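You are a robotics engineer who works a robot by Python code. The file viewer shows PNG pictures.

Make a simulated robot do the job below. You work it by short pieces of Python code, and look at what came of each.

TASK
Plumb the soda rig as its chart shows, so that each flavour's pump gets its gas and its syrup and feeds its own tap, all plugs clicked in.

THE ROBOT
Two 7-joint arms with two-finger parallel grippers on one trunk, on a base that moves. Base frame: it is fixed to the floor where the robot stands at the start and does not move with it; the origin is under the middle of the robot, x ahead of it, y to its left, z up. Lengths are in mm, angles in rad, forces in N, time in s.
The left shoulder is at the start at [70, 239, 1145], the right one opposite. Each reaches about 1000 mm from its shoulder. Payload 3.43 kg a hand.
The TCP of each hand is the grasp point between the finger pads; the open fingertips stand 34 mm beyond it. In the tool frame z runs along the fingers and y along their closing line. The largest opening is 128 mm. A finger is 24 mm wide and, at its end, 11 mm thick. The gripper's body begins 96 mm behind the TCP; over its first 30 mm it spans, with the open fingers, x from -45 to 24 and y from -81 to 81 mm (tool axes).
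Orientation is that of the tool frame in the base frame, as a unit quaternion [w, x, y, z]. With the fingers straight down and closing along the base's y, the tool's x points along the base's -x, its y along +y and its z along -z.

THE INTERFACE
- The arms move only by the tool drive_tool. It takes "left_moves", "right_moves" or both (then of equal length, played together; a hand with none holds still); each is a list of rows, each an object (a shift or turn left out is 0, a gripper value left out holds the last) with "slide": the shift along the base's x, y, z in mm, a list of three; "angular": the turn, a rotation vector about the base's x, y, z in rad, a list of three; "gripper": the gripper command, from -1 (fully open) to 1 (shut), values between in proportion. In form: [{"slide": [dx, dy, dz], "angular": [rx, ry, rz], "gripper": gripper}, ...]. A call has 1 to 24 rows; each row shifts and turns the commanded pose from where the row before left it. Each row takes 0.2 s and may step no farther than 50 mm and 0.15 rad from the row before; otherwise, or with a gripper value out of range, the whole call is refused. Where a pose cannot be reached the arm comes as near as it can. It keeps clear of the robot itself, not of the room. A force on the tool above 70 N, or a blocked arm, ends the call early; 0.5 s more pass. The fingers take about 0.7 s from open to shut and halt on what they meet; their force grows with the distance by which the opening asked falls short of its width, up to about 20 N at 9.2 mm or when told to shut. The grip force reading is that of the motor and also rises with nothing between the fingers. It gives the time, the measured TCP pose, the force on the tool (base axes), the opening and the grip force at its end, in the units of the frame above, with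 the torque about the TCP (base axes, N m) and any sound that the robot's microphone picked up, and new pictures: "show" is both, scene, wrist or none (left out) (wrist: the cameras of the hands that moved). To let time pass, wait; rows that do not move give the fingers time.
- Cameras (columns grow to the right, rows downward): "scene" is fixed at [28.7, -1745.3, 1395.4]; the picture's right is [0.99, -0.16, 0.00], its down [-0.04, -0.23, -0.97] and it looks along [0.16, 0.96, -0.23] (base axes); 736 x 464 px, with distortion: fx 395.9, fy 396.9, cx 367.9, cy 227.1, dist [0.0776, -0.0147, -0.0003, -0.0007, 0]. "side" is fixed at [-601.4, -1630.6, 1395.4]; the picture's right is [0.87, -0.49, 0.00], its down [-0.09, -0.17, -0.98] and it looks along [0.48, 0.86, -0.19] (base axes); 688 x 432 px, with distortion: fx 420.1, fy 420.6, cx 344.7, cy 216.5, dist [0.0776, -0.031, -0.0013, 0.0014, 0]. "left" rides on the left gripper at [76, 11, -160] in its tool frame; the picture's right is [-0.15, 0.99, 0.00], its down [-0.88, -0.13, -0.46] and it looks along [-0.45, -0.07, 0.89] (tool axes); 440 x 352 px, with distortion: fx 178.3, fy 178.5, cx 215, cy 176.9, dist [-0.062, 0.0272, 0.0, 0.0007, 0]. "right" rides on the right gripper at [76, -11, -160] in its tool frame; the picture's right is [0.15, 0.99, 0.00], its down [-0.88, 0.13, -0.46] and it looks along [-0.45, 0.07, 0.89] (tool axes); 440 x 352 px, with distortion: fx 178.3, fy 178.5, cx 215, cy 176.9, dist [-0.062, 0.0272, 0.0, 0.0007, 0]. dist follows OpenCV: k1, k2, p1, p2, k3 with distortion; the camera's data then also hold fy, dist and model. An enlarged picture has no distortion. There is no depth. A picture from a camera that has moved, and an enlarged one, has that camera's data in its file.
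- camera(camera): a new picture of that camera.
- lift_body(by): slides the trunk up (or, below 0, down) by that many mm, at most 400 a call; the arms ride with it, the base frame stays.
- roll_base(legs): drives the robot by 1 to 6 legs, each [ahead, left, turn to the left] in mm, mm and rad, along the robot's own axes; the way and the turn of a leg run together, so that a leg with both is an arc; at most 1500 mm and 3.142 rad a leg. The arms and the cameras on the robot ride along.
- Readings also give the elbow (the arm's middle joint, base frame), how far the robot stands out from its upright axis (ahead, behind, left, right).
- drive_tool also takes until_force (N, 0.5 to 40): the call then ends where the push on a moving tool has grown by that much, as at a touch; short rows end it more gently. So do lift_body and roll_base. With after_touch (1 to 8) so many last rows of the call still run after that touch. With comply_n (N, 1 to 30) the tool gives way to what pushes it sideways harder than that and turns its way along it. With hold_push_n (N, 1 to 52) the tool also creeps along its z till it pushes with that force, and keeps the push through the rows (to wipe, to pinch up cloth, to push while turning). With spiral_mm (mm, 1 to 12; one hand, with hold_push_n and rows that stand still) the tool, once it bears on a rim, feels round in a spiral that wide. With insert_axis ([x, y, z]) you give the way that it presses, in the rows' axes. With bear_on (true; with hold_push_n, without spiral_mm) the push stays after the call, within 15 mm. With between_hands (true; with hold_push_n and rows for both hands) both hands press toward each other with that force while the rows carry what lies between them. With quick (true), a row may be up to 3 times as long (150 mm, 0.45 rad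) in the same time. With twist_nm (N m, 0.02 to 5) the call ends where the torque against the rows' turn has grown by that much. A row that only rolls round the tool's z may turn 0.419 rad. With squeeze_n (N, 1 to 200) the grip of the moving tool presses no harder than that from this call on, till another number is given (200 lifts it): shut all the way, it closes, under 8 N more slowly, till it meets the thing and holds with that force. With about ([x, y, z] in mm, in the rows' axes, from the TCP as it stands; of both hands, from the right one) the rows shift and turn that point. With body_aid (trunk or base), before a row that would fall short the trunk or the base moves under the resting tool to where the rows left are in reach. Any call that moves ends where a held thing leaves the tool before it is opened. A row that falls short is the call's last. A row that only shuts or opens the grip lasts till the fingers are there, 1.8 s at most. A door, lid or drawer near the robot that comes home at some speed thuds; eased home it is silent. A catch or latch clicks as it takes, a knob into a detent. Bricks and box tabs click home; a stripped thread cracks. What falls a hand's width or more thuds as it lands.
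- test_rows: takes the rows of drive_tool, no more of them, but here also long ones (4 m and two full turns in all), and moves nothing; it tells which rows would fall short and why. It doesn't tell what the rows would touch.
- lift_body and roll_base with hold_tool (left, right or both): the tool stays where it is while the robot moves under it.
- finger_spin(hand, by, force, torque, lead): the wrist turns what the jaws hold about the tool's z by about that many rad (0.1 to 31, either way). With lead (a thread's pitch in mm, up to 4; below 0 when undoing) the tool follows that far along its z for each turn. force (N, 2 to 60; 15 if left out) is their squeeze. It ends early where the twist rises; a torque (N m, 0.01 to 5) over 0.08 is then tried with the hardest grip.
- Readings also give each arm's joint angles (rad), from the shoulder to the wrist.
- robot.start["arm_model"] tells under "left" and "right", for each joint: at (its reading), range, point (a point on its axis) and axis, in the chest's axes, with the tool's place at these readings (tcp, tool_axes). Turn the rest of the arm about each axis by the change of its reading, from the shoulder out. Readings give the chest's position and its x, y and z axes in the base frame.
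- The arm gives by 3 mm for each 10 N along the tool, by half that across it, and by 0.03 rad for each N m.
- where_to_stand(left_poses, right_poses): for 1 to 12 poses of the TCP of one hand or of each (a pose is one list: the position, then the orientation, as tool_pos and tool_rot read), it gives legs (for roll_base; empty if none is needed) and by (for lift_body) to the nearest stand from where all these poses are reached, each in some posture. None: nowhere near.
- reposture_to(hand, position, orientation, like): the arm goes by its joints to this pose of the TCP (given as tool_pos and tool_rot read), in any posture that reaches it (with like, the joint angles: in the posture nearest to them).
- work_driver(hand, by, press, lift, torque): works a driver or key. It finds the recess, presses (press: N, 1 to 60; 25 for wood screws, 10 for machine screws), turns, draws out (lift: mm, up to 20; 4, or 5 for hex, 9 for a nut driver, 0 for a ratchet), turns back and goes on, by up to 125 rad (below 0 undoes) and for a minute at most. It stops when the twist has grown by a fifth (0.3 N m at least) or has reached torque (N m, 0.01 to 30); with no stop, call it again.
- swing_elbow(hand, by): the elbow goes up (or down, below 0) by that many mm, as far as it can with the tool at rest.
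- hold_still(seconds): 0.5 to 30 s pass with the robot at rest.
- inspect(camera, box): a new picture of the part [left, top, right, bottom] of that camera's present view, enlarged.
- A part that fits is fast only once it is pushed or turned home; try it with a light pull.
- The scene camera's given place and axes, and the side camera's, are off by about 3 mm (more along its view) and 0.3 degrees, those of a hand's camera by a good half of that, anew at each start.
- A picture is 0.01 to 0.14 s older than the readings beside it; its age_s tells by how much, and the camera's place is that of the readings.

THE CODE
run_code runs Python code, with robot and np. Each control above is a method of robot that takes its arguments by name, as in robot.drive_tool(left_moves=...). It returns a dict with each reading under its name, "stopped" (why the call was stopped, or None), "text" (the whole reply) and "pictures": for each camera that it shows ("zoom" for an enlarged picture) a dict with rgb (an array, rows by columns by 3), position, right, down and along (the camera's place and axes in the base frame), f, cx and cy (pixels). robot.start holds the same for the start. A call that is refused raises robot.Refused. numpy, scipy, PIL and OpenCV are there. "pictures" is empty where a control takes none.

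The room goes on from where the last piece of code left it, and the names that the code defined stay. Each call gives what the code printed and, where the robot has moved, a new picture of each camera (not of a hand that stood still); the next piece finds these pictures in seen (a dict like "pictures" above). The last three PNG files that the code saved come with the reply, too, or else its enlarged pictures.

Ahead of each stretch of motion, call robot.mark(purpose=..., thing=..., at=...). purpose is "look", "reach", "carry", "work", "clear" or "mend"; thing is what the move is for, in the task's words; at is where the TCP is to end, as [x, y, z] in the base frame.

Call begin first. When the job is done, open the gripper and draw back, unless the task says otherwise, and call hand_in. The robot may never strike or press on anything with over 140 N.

Request:
begin()

```text
The code runs in /workdir/runs/start0.
time_s: 0.0
left_tool_pos: [522.0, 29.8, 1369.9]
left_tool_rot: [0.001, 0.0, 1.0, 0.0]
left_ft_force: [0.8, -0.9, -0.1]
left_torque: [0.03, 0.0, 0.0]
left_opening: 128.0
left_gripper_force: 0.1
left_joint angles: [2.351, 0.197, -1.527, 1.168, -0.894, 2.009, -1.995]
left_elbow: [374.4, 292.6, 1445.1]
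right_tool_pos: [416.5, -317.8, 1383.0]
right_tool_rot: [0.0, 0.001, 1.0, 0.0]
right_ft_force: [0.2, -0.5, -0.3]
right_torque: [0.03, -0.02, -0.01]
right_opening: 127.9
right_gripper_force: 0.0
right_joint angles: [-0.093, 2.545, 0.641, 1.573, 2.592, -1.829, 0.541]
right_elbow: [128.0, -463.5, 1506.4]
trunk travel left (down, up): [-625.0, 315.0]
robot x, y, heading: [1.1, 5.1, 0.002]
stands out: [575.0, 299.0, 364.0, 553.0]
chest position: [3.5, -1.7, 1144.3]
chest axes: [[1.0, 0.0, -0.0031], [0.0, 1.0, 0.001], [0.0031, -0.001, 1.0]]
at 0 s; pictures: scene, right, left, side
```

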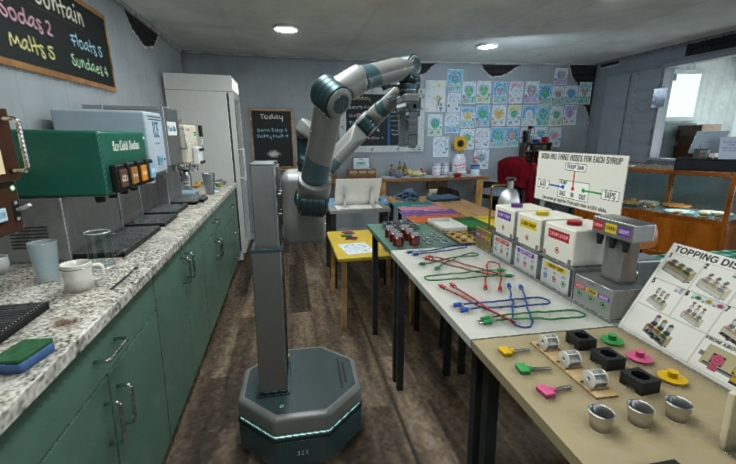

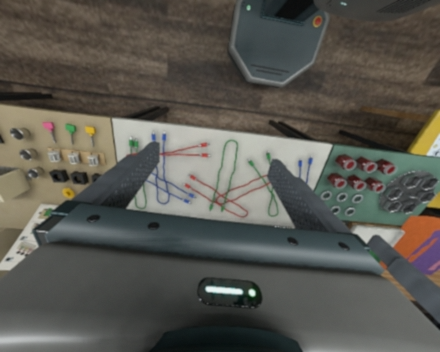

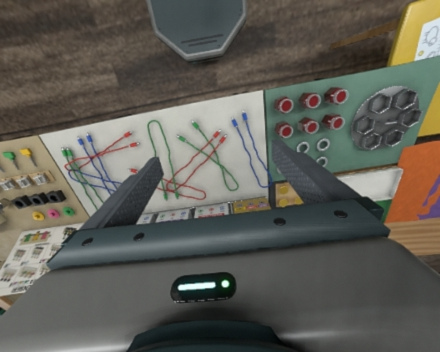

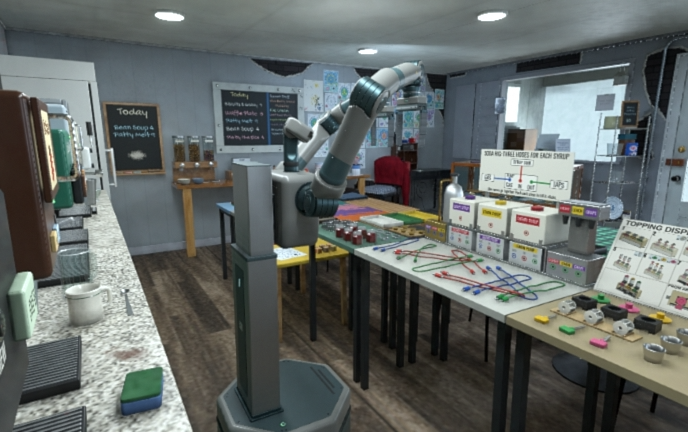

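```python
from PIL import Image
import cv2
print(robot.start.keys())
print(robot.start['arm_model'])
def save(p,name,scale=1):
    im=Image.fromarray(p['rgb'] if isinstance(p,dict) else p)
    if scale!=1: im=im.resize((int(im.width*scale),int(im.height*scale)),Image.LANCZOS)
    im.save(name)
def insp(cam,box,name=None):
    r=robot.inspect(camera=cam,box=box)
    p=r['pictures']['zoom']
    if name: save(p,name)
    return p
z1=insp('scene',[530,140,640,220],'a.png')
z2=insp('scene',[470,170,680,330],'b.png')
z3=insp('scene',[385,235,605,345],'c.png')
for z in (z1,z2,z3): print({k:(v if k!='rgb' else v.shape) for k,v in z.items()})
```

```text
dict_keys(['stopped', 'text', 'time_s', 'left_tool_pos', 'left_tool_rot', 'left_ft_force', 'left_torque', 'left_opening', 'left_gripper_force', 'left_joint angles', 'left_elbow', 'right_tool_pos', 'right_tool_rot', 'right_ft_force', 'right_torque', 'right_opening', 'right_gripper_force', 'right_joint angles', 'right_elbow', 'trunk travel left (down, up)', 'robot x, y, heading', 'stands out', 'chest position', 'chest axes', 'pictures', 'arm_model'])
{'left': {'at': [2.35131, 0.1967, -1.52699, 1.16763, -0.89361, 2.00887, -1.99474], 'range': [[-1.15192, 2.96706], [-0.40143, 2.56563], [-2.56563, 2.56563], [0.03491, 2.51327], [-2.86234, 2.86234], [-2.00713, 2.00713], [-3.00197, 3.00197]], 'point': [[66.5, 164.4, 0.4], [66.5, 240.6, 0.3], [155.8, 265.8, 89.3], [367.6, 292.6, 302.3], [427.1, 222.3, 367.0], [512.1, 33.6, 464.8], [512.4, 33.5, 409.8]], 'axis': [[0.0, -1.0, 0.001], [-0.7058, 0.0007, 0.7084], [-0.6948, -0.1961, -0.692], [0.7112, -0.0436, -0.7017], [-0.3714, 0.8242, -0.4276], [0.9109, 0.4127, 0.0044], [-0.0056, 0.0015, 1.0]], 'slides': [False, False, False, False, False, False, False], 'tcp': [513.4, 33.3, 228.8], 'tool_axes':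 [[-1.0, -0.0015, -0.0056], [-0.0015, 1.0, -0.0016], [0.0056, -0.0015, -1.0]]}, 'right': {'at': [-0.0932, 2.54486, 0.64141, 1.57324, 2.59112, -1.82963, 0.54035], 'range': [[-1.15192, 2.96706], [-0.40143, 2.56563], [-2.56563, 2.56563], [0.03491, 2.51327], [-2.86234, 2.86234], [-2.00713, 2.00713], [-3.00197, 3.00197]], 'point': [[66.5, -162.1, 0.7], [66.5, -238.3, 0.8], [76.0, -310.4, 106.8], [125.4, -462.5, 362.5], [217.1, -427.3, 417.5], [406.6, -313.6, 477.1], [406.9, -313.7, 422.1]], 'axis': [[0.0, -1.0, 0.001], [-0.9959, 0.0001, 0.09], [0.0744, -0.5611, 0.8244], [-0.5554, 0.6633, 0.5016], [0.8281, 0.4965, 0.2603], [0.5133, -0.8582, 0.004], [0.0058, -0.0012, -1.0]], 'slides': [False, False, False, False, False, False, False], 'tcp': [408.0, -313.9, 241.1], 'tool_axes': [[-1.0, 0.0012, -0.0058], [0.0012, 1.0, -0.0012], [0.0058, -0.0012, -1.0]]}}
{'position': array([   28.7, -1745.3,  1395.4]), 'right': array([ 0.9865, -0.1639,  0.    ]), 'down': array([-0.0375, -0.2255, -0.9735]), 'along': array([ 0.1595,  0.9604, -0.2286]), 'f': 2316.8, 'cx': -872.4, 'cy': 500.5, 'age_s': 0.047, 'rgb': (461, 736, 3)}
{'position': array([   28.7, -1745.3,  1395.4]), 'right': array([ 0.9865, -0.1639,  0.    ]), 'down': array([-0.0375, -0.2255, -0.9735]), 'along': array([ 0.1595,  0.9604, -0.2286]), 'f': 1152.5, 'cx': -216.8, 'cy': 164.5, 'age_s': 0.047, 'rgb': (461, 736, 3)}
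{'position': array([   28.7, -1745.3,  1395.4]), 'right': array([ 0.9865, -0.1639,  0.    ]), 'down': array([-0.0375, -0.2255, -0.9735]), 'along': array([ 0.1595,  0.9604, -0.2286]), 'f': 1357.7, 'cx': -58.4, 'cy': 16.6, 'age_s': 0.047, 'rgb': (461, 736, 3)}
at 0 s; pictures: a.png, b.png, c.png
```

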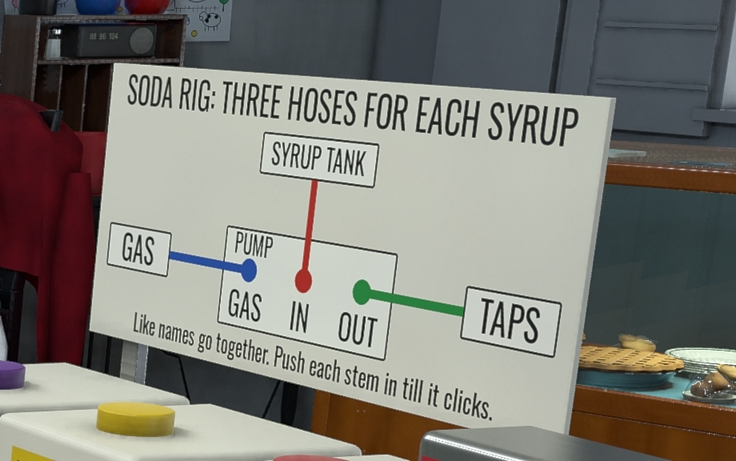

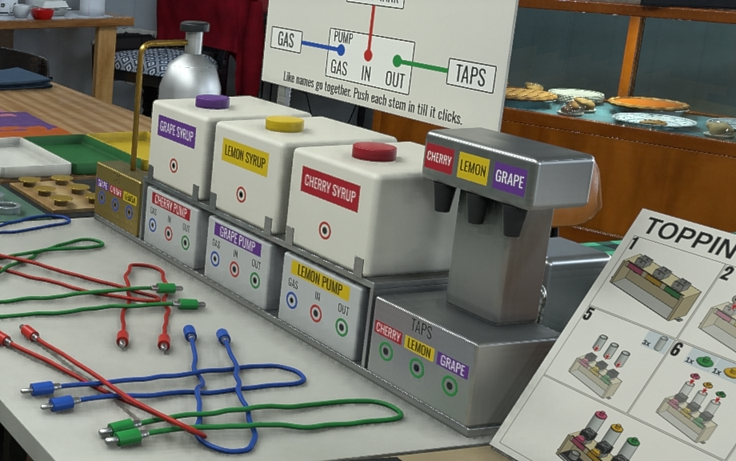

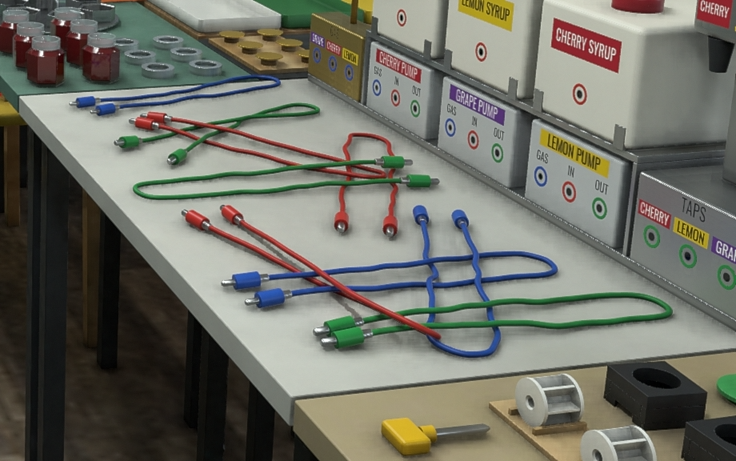

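```python
z1=insp('scene',[470,215,560,275],'a.png')
z2=insp('scene',[530,245,630,325],'b.png')
z3=insp('side',[370,225,580,320],'c.png')
```

```text
at 0 s; pictures: a.png, b.png, c.png
```

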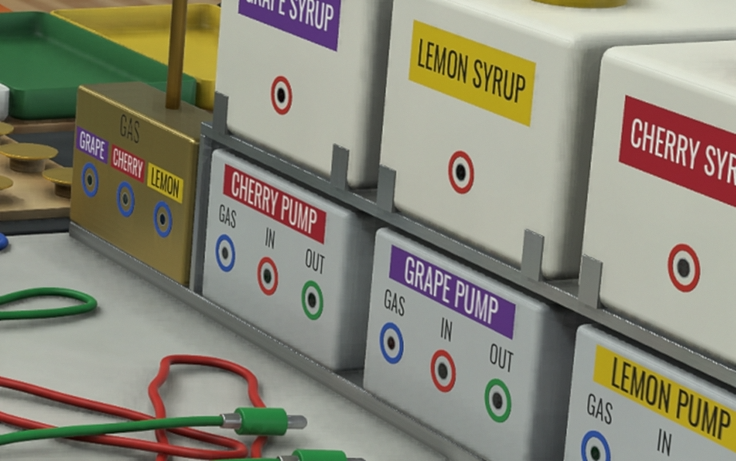

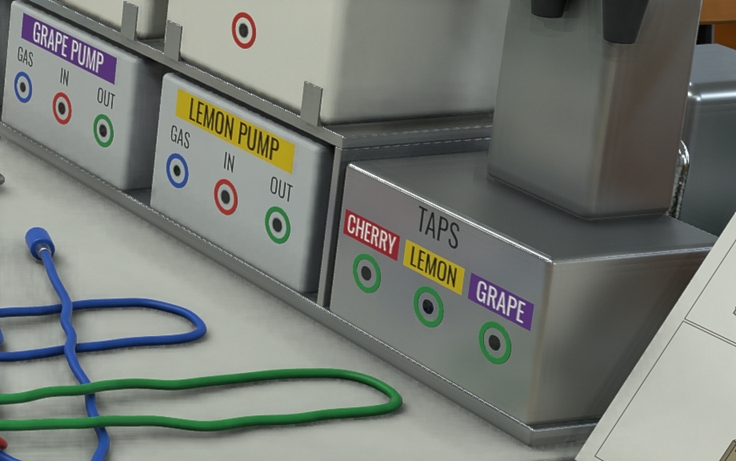

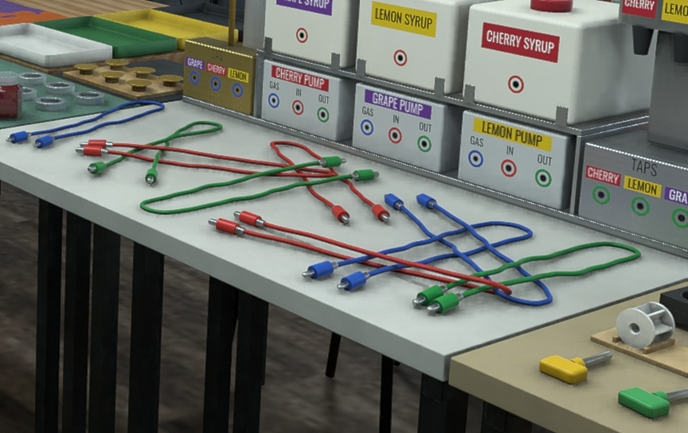

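```python
zr=insp('right',[105,110,325,230],'a.png')
zl=insp('left',[35,80,285,240],'b.png')
z3=insp('scene',[435,270,535,335],'c.png')
for z in (zr,zl): print({k:(v if k!='rgb' else v.shape) for k,v in z.items()})
```

```text
{'position': array([ 339.7, -328.7, 1542.6]), 'right': array([-0.1448,  0.9895,  0.0021]), 'down': array([0.8807, 0.128 , 0.4559]), 'along': array([ 0.4509,  0.0678, -0.89  ]), 'f': 347.4, 'cx': 220.2, 'cy': 189.1, 'age_s': 0.026, 'rgb': (351, 440, 3)}
{'position': array([ 444.5,   40.7, 1528.7]), 'right': array([1.450e-01, 9.894e-01, 7.000e-04]), 'down': array([ 0.8805, -0.1294,  0.4561]), 'along': array([ 0.4514, -0.0656, -0.8899]), 'f': 303.5, 'cx': 318.1, 'cy': 204.9, 'age_s': 0.016, 'rgb': (351, 440, 3)}
at 0 s; pictures: a.png, b.png, c.png
```

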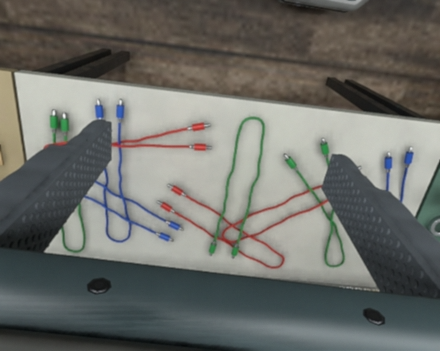

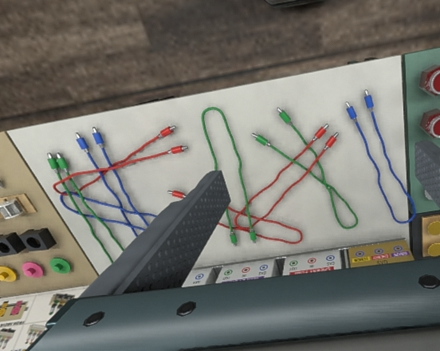

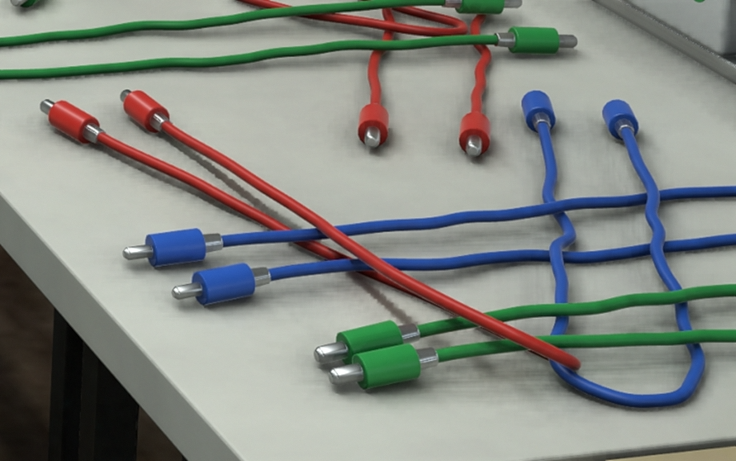

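```python
def proj(p,P):
    P=np.asarray(P,float)
    d=P-p['position']
    x=d@p['right'];y=d@p['down'];z=d@p['along']
    return np.stack([p['cx']+p['f']*x/z,p['cy']+p['f']*y/z],-1)
def ray(p,u,v):
    d=p['along']+p['right']*(u-p['cx'])/p['f']+p['down']*(v-p['cy'])/p['f']
    return p['position'],d/np.linalg.norm(d)
def tri(*obs):
    A=np.zeros((3,3));b=np.zeros(3);rs=[]
    for p,u,v in obs:
        o,d=ray(p,u,v);M=np.eye(3)-np.outer(d,d);A+=M;b+=M@o;rs.append((o,M))
    X=np.linalg.solve(A,b)
    return X,[round(float(np.linalg.norm(M@(X-o))),2) for o,M in rs]
def onplane(p,u,v,ax,val):
    o,d=ray(p,u,v);t=(val-o[ax])/d[ax];return o+t*d
def tiles(cam,box,w,h,ov=0.15):
    out=[]
    nx=max(1,int(np.ceil((box[2]-box[0]-w)/(w*(1-ov))))+1);ny=max(1,int(np.ceil((box[3]-box[1]-h)/(h*(1-ov))))+1)
    for y in np.linspace(box[1],box[3]-h,ny):
        for x in np.linspace(box[0],box[2]-w,nx):
            out.append(insp(cam,[int(x),int(y),int(x)+w,int(y)+h]))
    return out
def mosaic(ts,G):
    # G: HxWx3 points
    H,W=G.shape[:2];acc=np.zeros((H,W,3));ws=np.zeros((H,W))
    for p in ts:
        uv=proj(p,G).astype(np.float32);h,w=p['rgb'].shape[:2]
        wt=np.minimum(np.minimum(uv[...,0],w-1-uv[...,0]),np.minimum(uv[...,1],h-1-uv[...,1])).clip(0)
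        wt=wt*(((G-p['position'])@p['along'])>0)
        im=cv2.remap(p['rgb'],uv[...,0],uv[...,1],cv2.INTER_CUBIC)
        wt=wt**3
        acc+=im*wt[...,None];ws+=wt
    return (acc/np.maximum(ws,1e-9)[...,None]).clip(0,255).astype(np.uint8)
import time
t=time.time()
T0={}
T0['scene']=tiles('scene',[385,195,645,345],122,77)
T0['side']=tiles('side',[365,190,610,325],114,72)
T0['left']=tiles('left',[35,80,285,235],73,58)
T0['right']=tiles('right',[105,110,325,230],73,58)
print({k:len(v) for k,v in T0.items()},time.time()-t)
print([p['f'] for p in T0['left']],[p['f'] for p in T0['scene']])
# table corners
print(zr['f'])
save(T0['left'][6],'a.png');save(T0['left'][12],'b.png');save(T0['right'][5],'c.png')
```

```text
{'scene': 9, 'side': 9, 'left': 12, 'right': 12} 50.32746601104736
[1012.1, 1020.9, 1042.5, 1041.1, 1008.8, 1028.8, 1062.7, 1062.7, 1008.8, 1027.6, 1061.5, 1060.3] [2377.9, 2385.5, 2403.3, 2383.0, 2390.6, 2405.8, 2388.0, 2385.5, 2395.6]
347.4
Traceback (most recent call last):
  File "code4", line 47, in <module>
    save(T0['left'][6],'a.png');save(T0['left'][12],'b.png');save(T0['right'][5],'c.png')
                                     ~~~~~~~~~~^^^^
IndexError: list index out of range
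at 0 s; pictures: a.png
```

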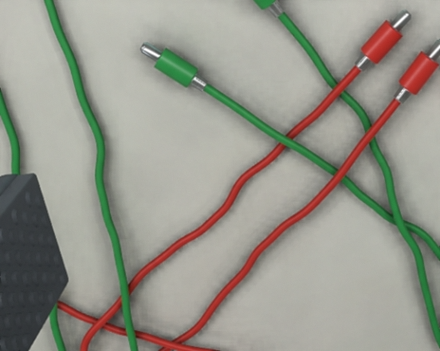

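```python
def topgrid(z,x0=380,x1=1050,y0=-780,y1=500,s=1.0):
    # image: up = +x, left = +y
    xs=np.arange(x1,x0,-s);ys=np.arange(y1,y0,-s)
    G=np.zeros((len(xs),len(ys),3));G[...,0]=xs[:,None];G[...,1]=ys[None,:];G[...,2]=z
    return G
for z in [760]:
    G=topgrid(z)
    save(mosaic(T0['left'],G),'a.png');save(mosaic(T0['right'],G),'b.png');save(mosaic(T0['scene'],G),'c.png')
```

```text
at 0 s; pictures: a.png, b.png, c.png
```

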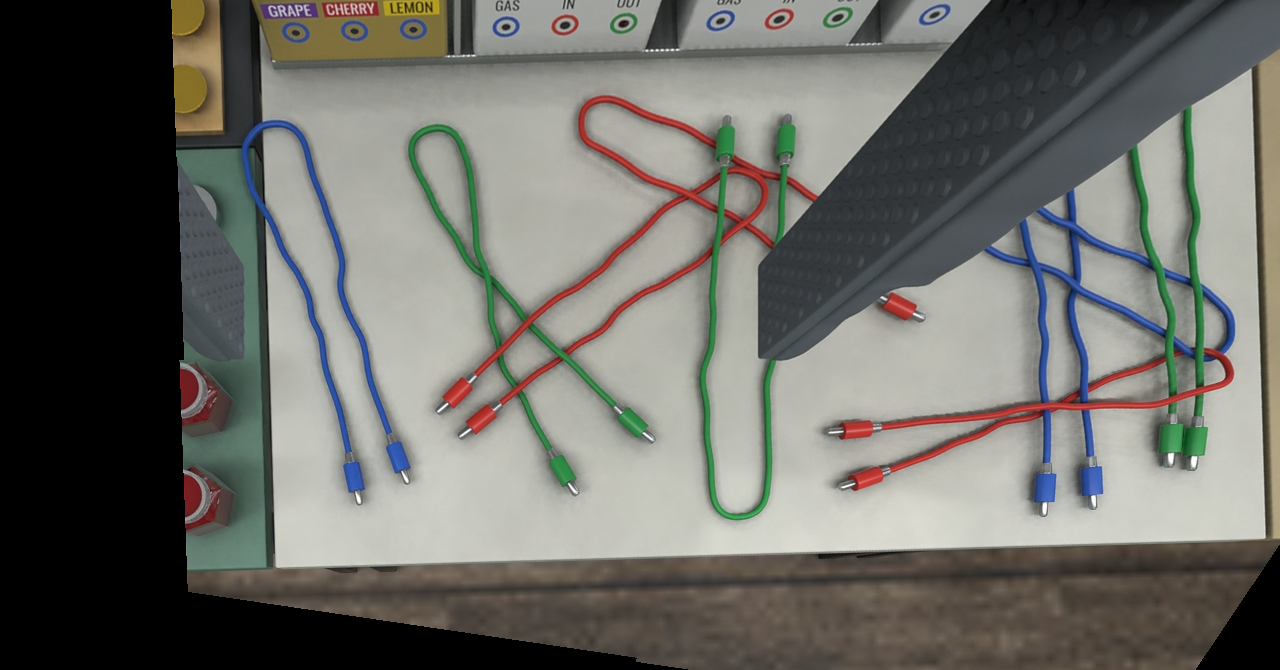

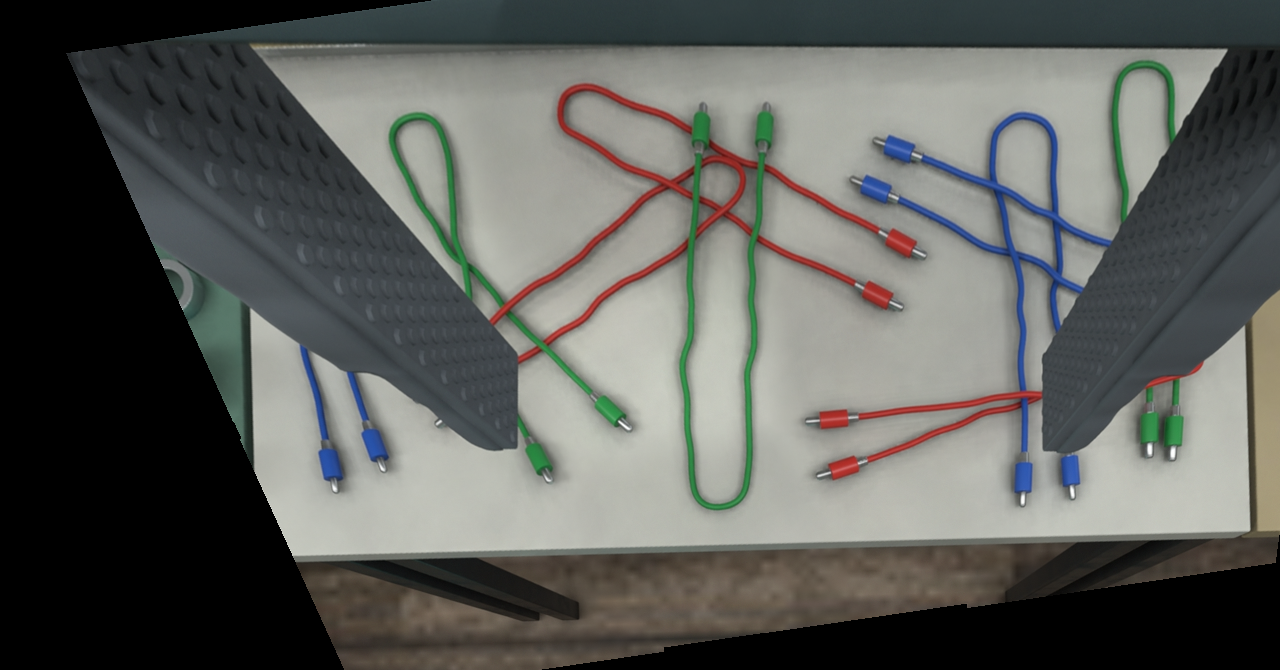

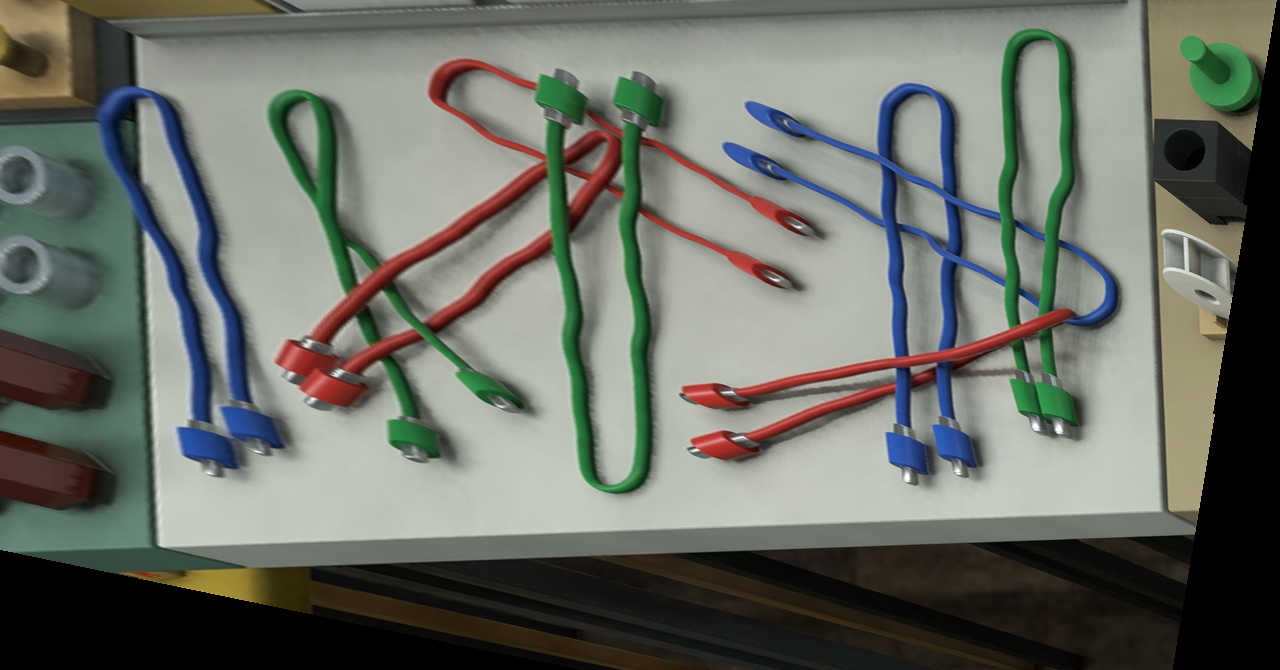

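```python
def triG(obs):
    A=np.zeros((3,3));b=np.zeros(3);rs=[]
    for o,P in obs:
        d=np.asarray(P,float)-o;d/=np.linalg.norm(d);M=np.eye(3)-np.outer(d,d);A+=M;b+=M@o;rs.append((o,M))
    X=np.linalg.solve(A,b)
    return X.round(1),[round(float(np.linalg.norm(M@(X-o))),2) for o,M in rs]
C0={k:T0[k][0]['position'] for k in T0}
g=lambda u,v:np.array([1050-v,500-u,760.])
print(triG([(C0['left'],g(1265,538)),(C0['right'],g(1250,531)),(C0['scene'],g(1164,511))]))
print(triG([(C0['left'],g(275,567)),(C0['scene'],g(159,545))]))
print(triG([(C0['left'],g(857,429)),(C0['right'],g(834,419))]))
print(triG([(C0['left'],g(352,476)),(C0['right'],g(330,464))]))
print(triG([(C0['left'],g(1045,488)),(C0['right'],g(1023,477))]))
print(triG([(C0['left'],g(725,141)),(C0['right'],g(701,128))]))
```

```text
(array([ 509.3, -728.1,  797.3]), [1.59, 1.86, 0.56])
(array([478.9, 216.5, 797.8]), [2.27, 2.27])
(array([ 611.8, -333.3,  807.2]), [1.62, 1.62])
(array([568.7, 140.8, 806.7]), [2.64, 2.64])
(array([ 557. , -510.7,  806.4]), [2.17, 2.17])
(array([ 881.8, -208.8,  809.9]), [2.56, 2.56])
at 0 s; pictures: none, as the robot has not moved
```

```python
G=topgrid(807,x0=460,x1=1040,y0=-760,y1=280,s=0.7)
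a=mosaic(T0['left'],G);b=mosaic(T0['right'],G)
save(a,'a.png');save(b,'b.png')
def frontgrid(xc,slope,y0=-780,y1=260,z0=780,z1=1150,s=0.7):
    ys=np.arange(y1,y0,-s);zs=np.arange(z1,z0,-s)
    G=np.zeros((len(zs),len(ys),3));G[...,1]=ys[None,:];G[...,2]=zs[:,None];G[...,0]=xc+slope*G[...,1]
    return G
save(mosaic(T0['scene'],frontgrid(985,-0.03)),'c.png')
```

```text
at 0 s; pictures: a.png, b.png, c.png
```

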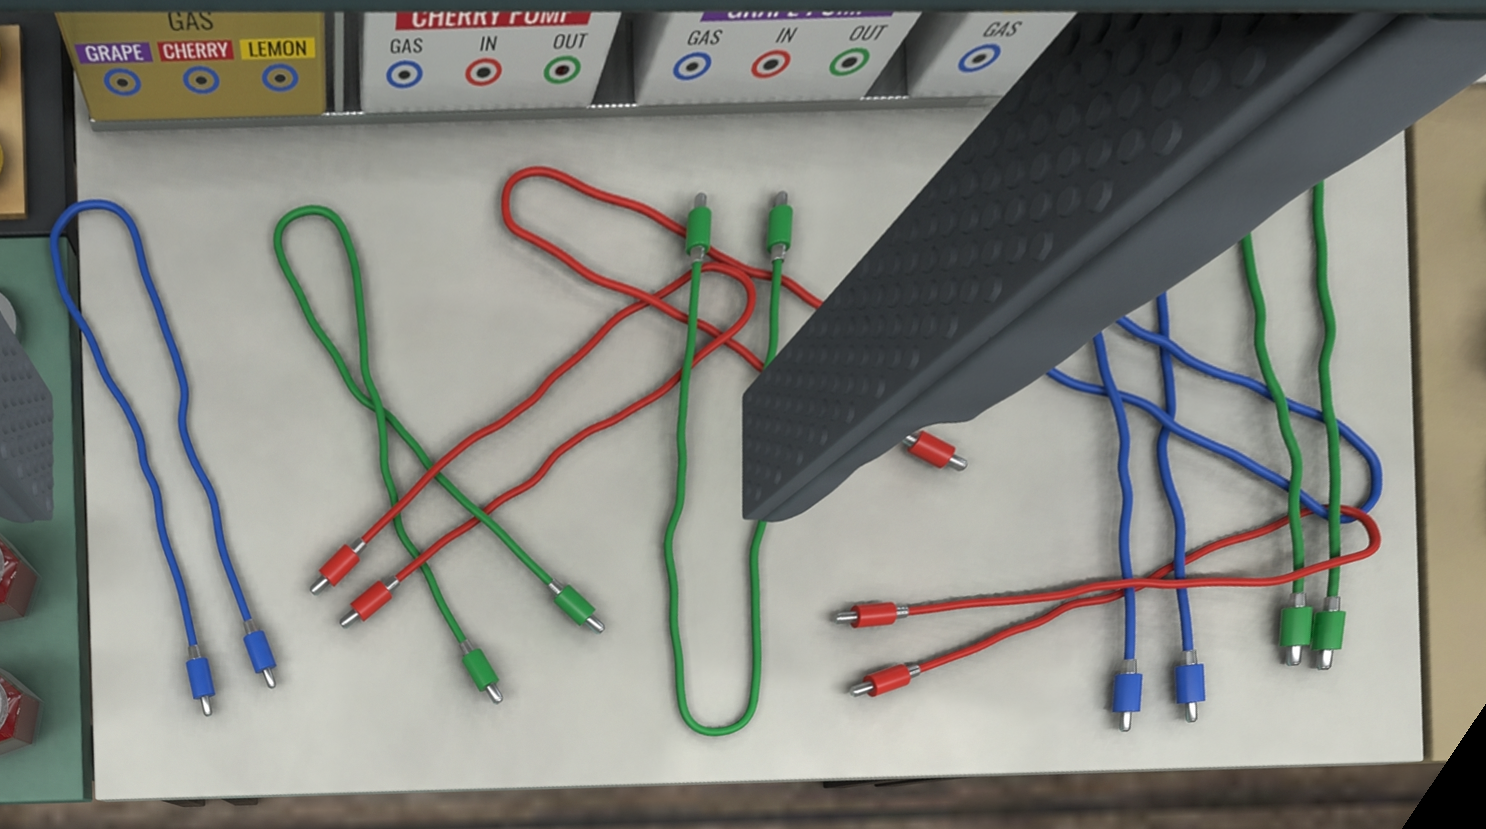

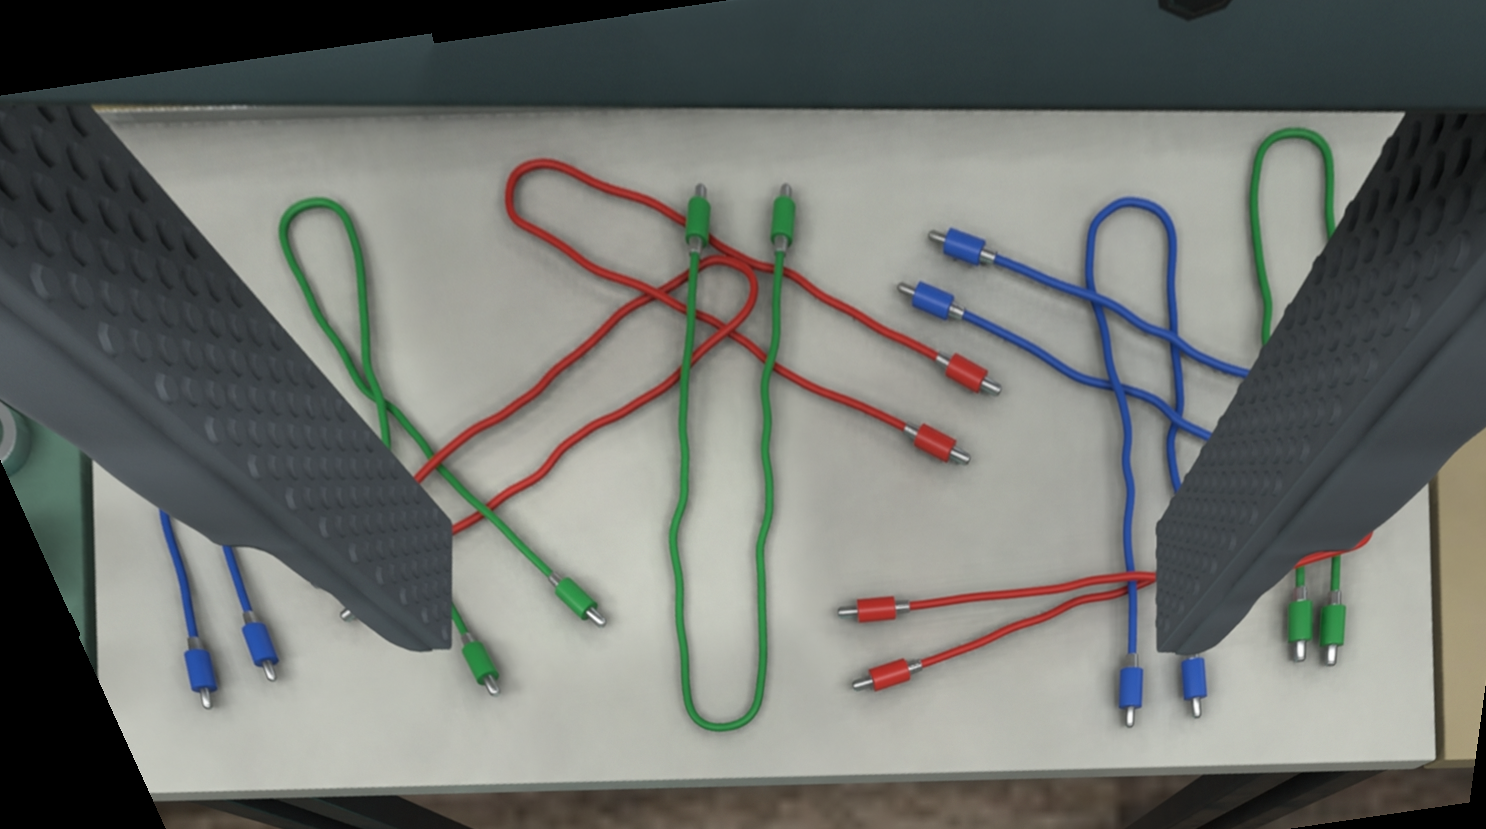

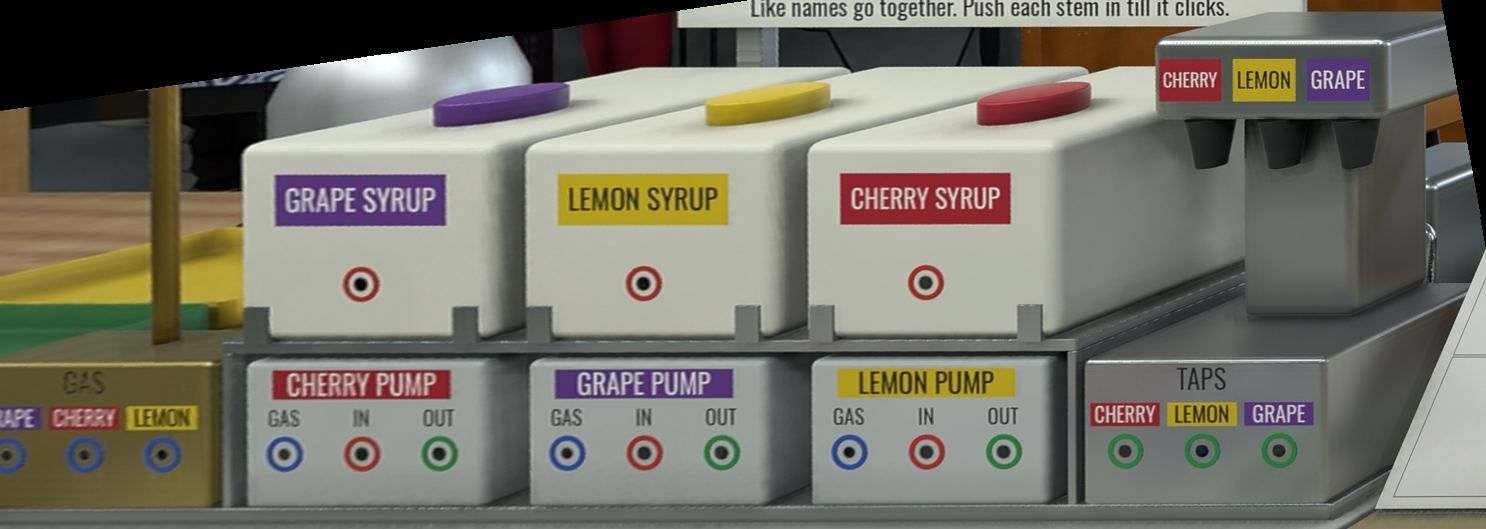

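```python
gl=lambda u,v:np.array([1040-0.7*v,280-0.7*u,807.])
def gf(u,v,xc=985,sl=-0.03):
    y=260-0.7*u;return np.array([xc+sl*y,y,1150-0.7*v])
Lp=[(122,82),(201,79),(280,77),(404,74),(483,72),(562,70),(692,66),(771,64),(850,62),(979,58)]
Sp=[(7,455),(85,455),(162,455),(284,454),(362,454),(440,453),(567,453),(644,453),(722,452),(849,452),(926,452),(1004,451),(1125,451),(1202,451),(1279,450)]
for l,s in zip(Lp,Sp):
    print(triG([(C0['left'],gl(*l)),(C0['scene'],gf(*s))]))
G=frontgrid(962,-0.03,z1=1150)
save(mosaic(T0['scene'],G),'a.png');save(mosaic(T0['side'],G),'b.png')
```

```text
(array([946.2, 185.2, 852.3]), [2.19, 2.19])
(array([948.3, 133.5, 852. ]), [2.23, 2.23])
(array([949.8,  81.7, 851.9]), [2.1, 2.1])
(array([9.524e+02, 3.000e-01, 8.520e+02]), [1.56, 1.56])
(array([954.2, -51.6, 851.6]), [1.35, 1.35])
(array([ 955.9, -103.5,  851.8]), [0.93, 0.93])
(array([ 958.8, -188.9,  851.6]), [0.87, 0.87])
(array([ 960.4, -240.8,  851.4]), [0.74, 0.74])
(array([ 962.1, -292.9,  851.6]), [0.31, 0.31])
(array([ 965.3, -377.9,  851.1]), [0.18, 0.18])
at 0 s; pictures: a.png, b.png
```

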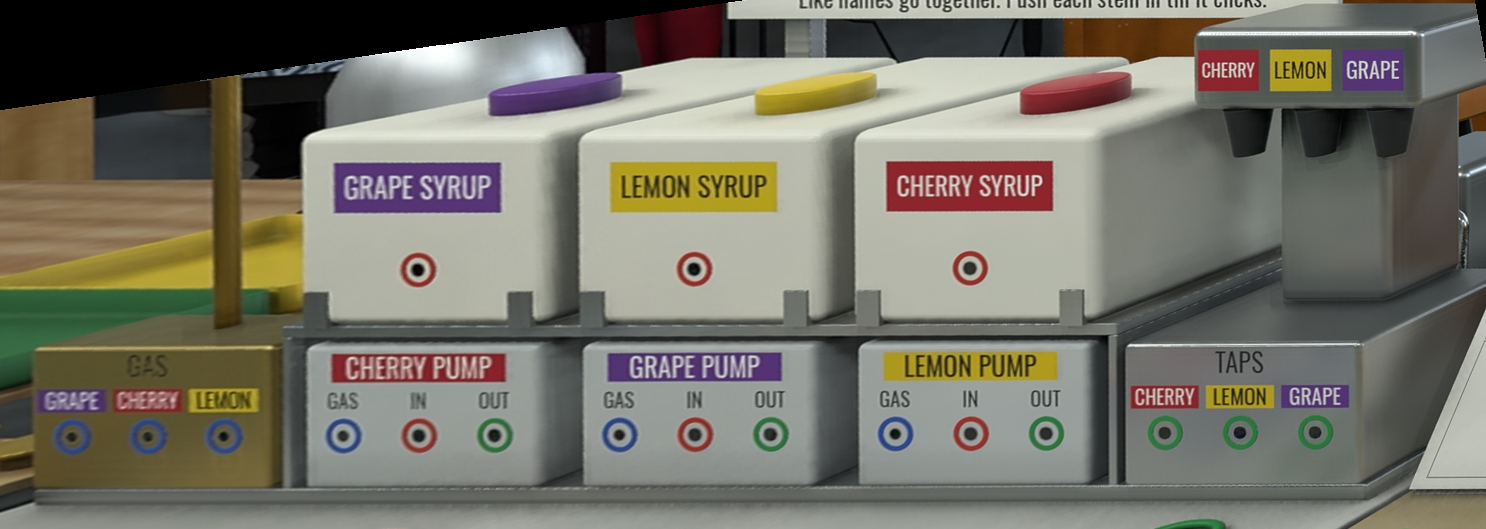

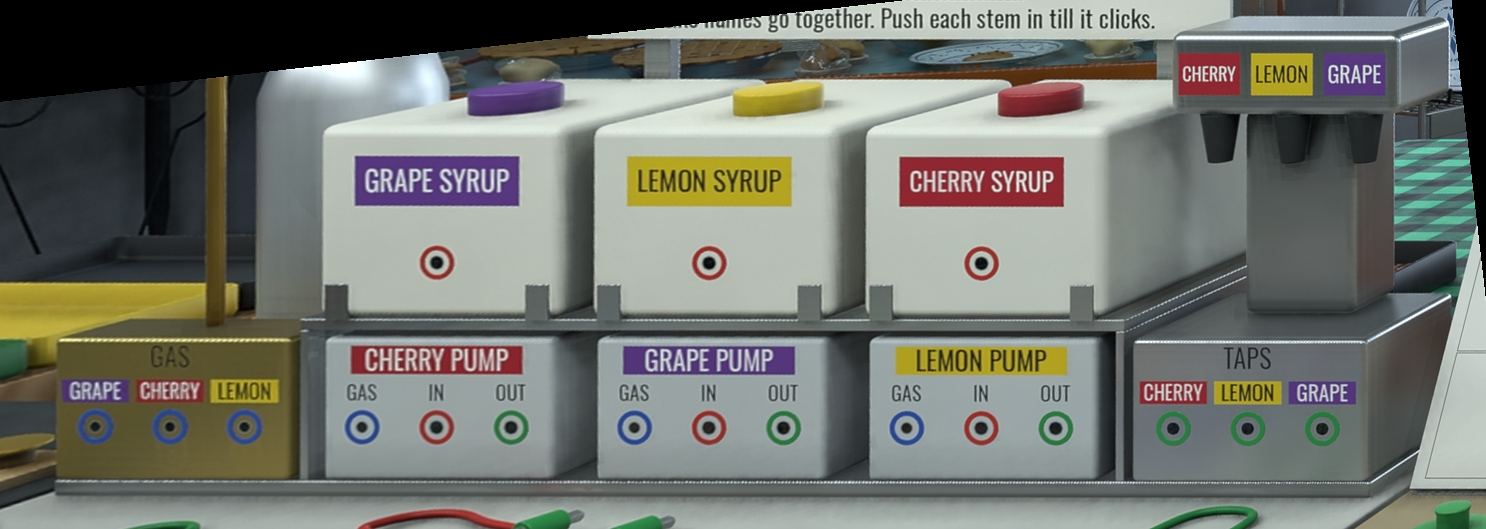

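```python
G=topgrid(803,x0=520,x1=940,y0=-720,y1=-300,s=0.4)
a=mosaic(T0['left'],G);b=mosaic(T0['right'],G)
save(np.hstack([a,b]),'a.png')
z=insp('side',[470,262,570,312]);save(z,'b.png',2)
z=insp('scene',[415,250,510,295]);save(z,'c.png',2)
```

```text
at 0 s; pictures: b.png, c.png
```

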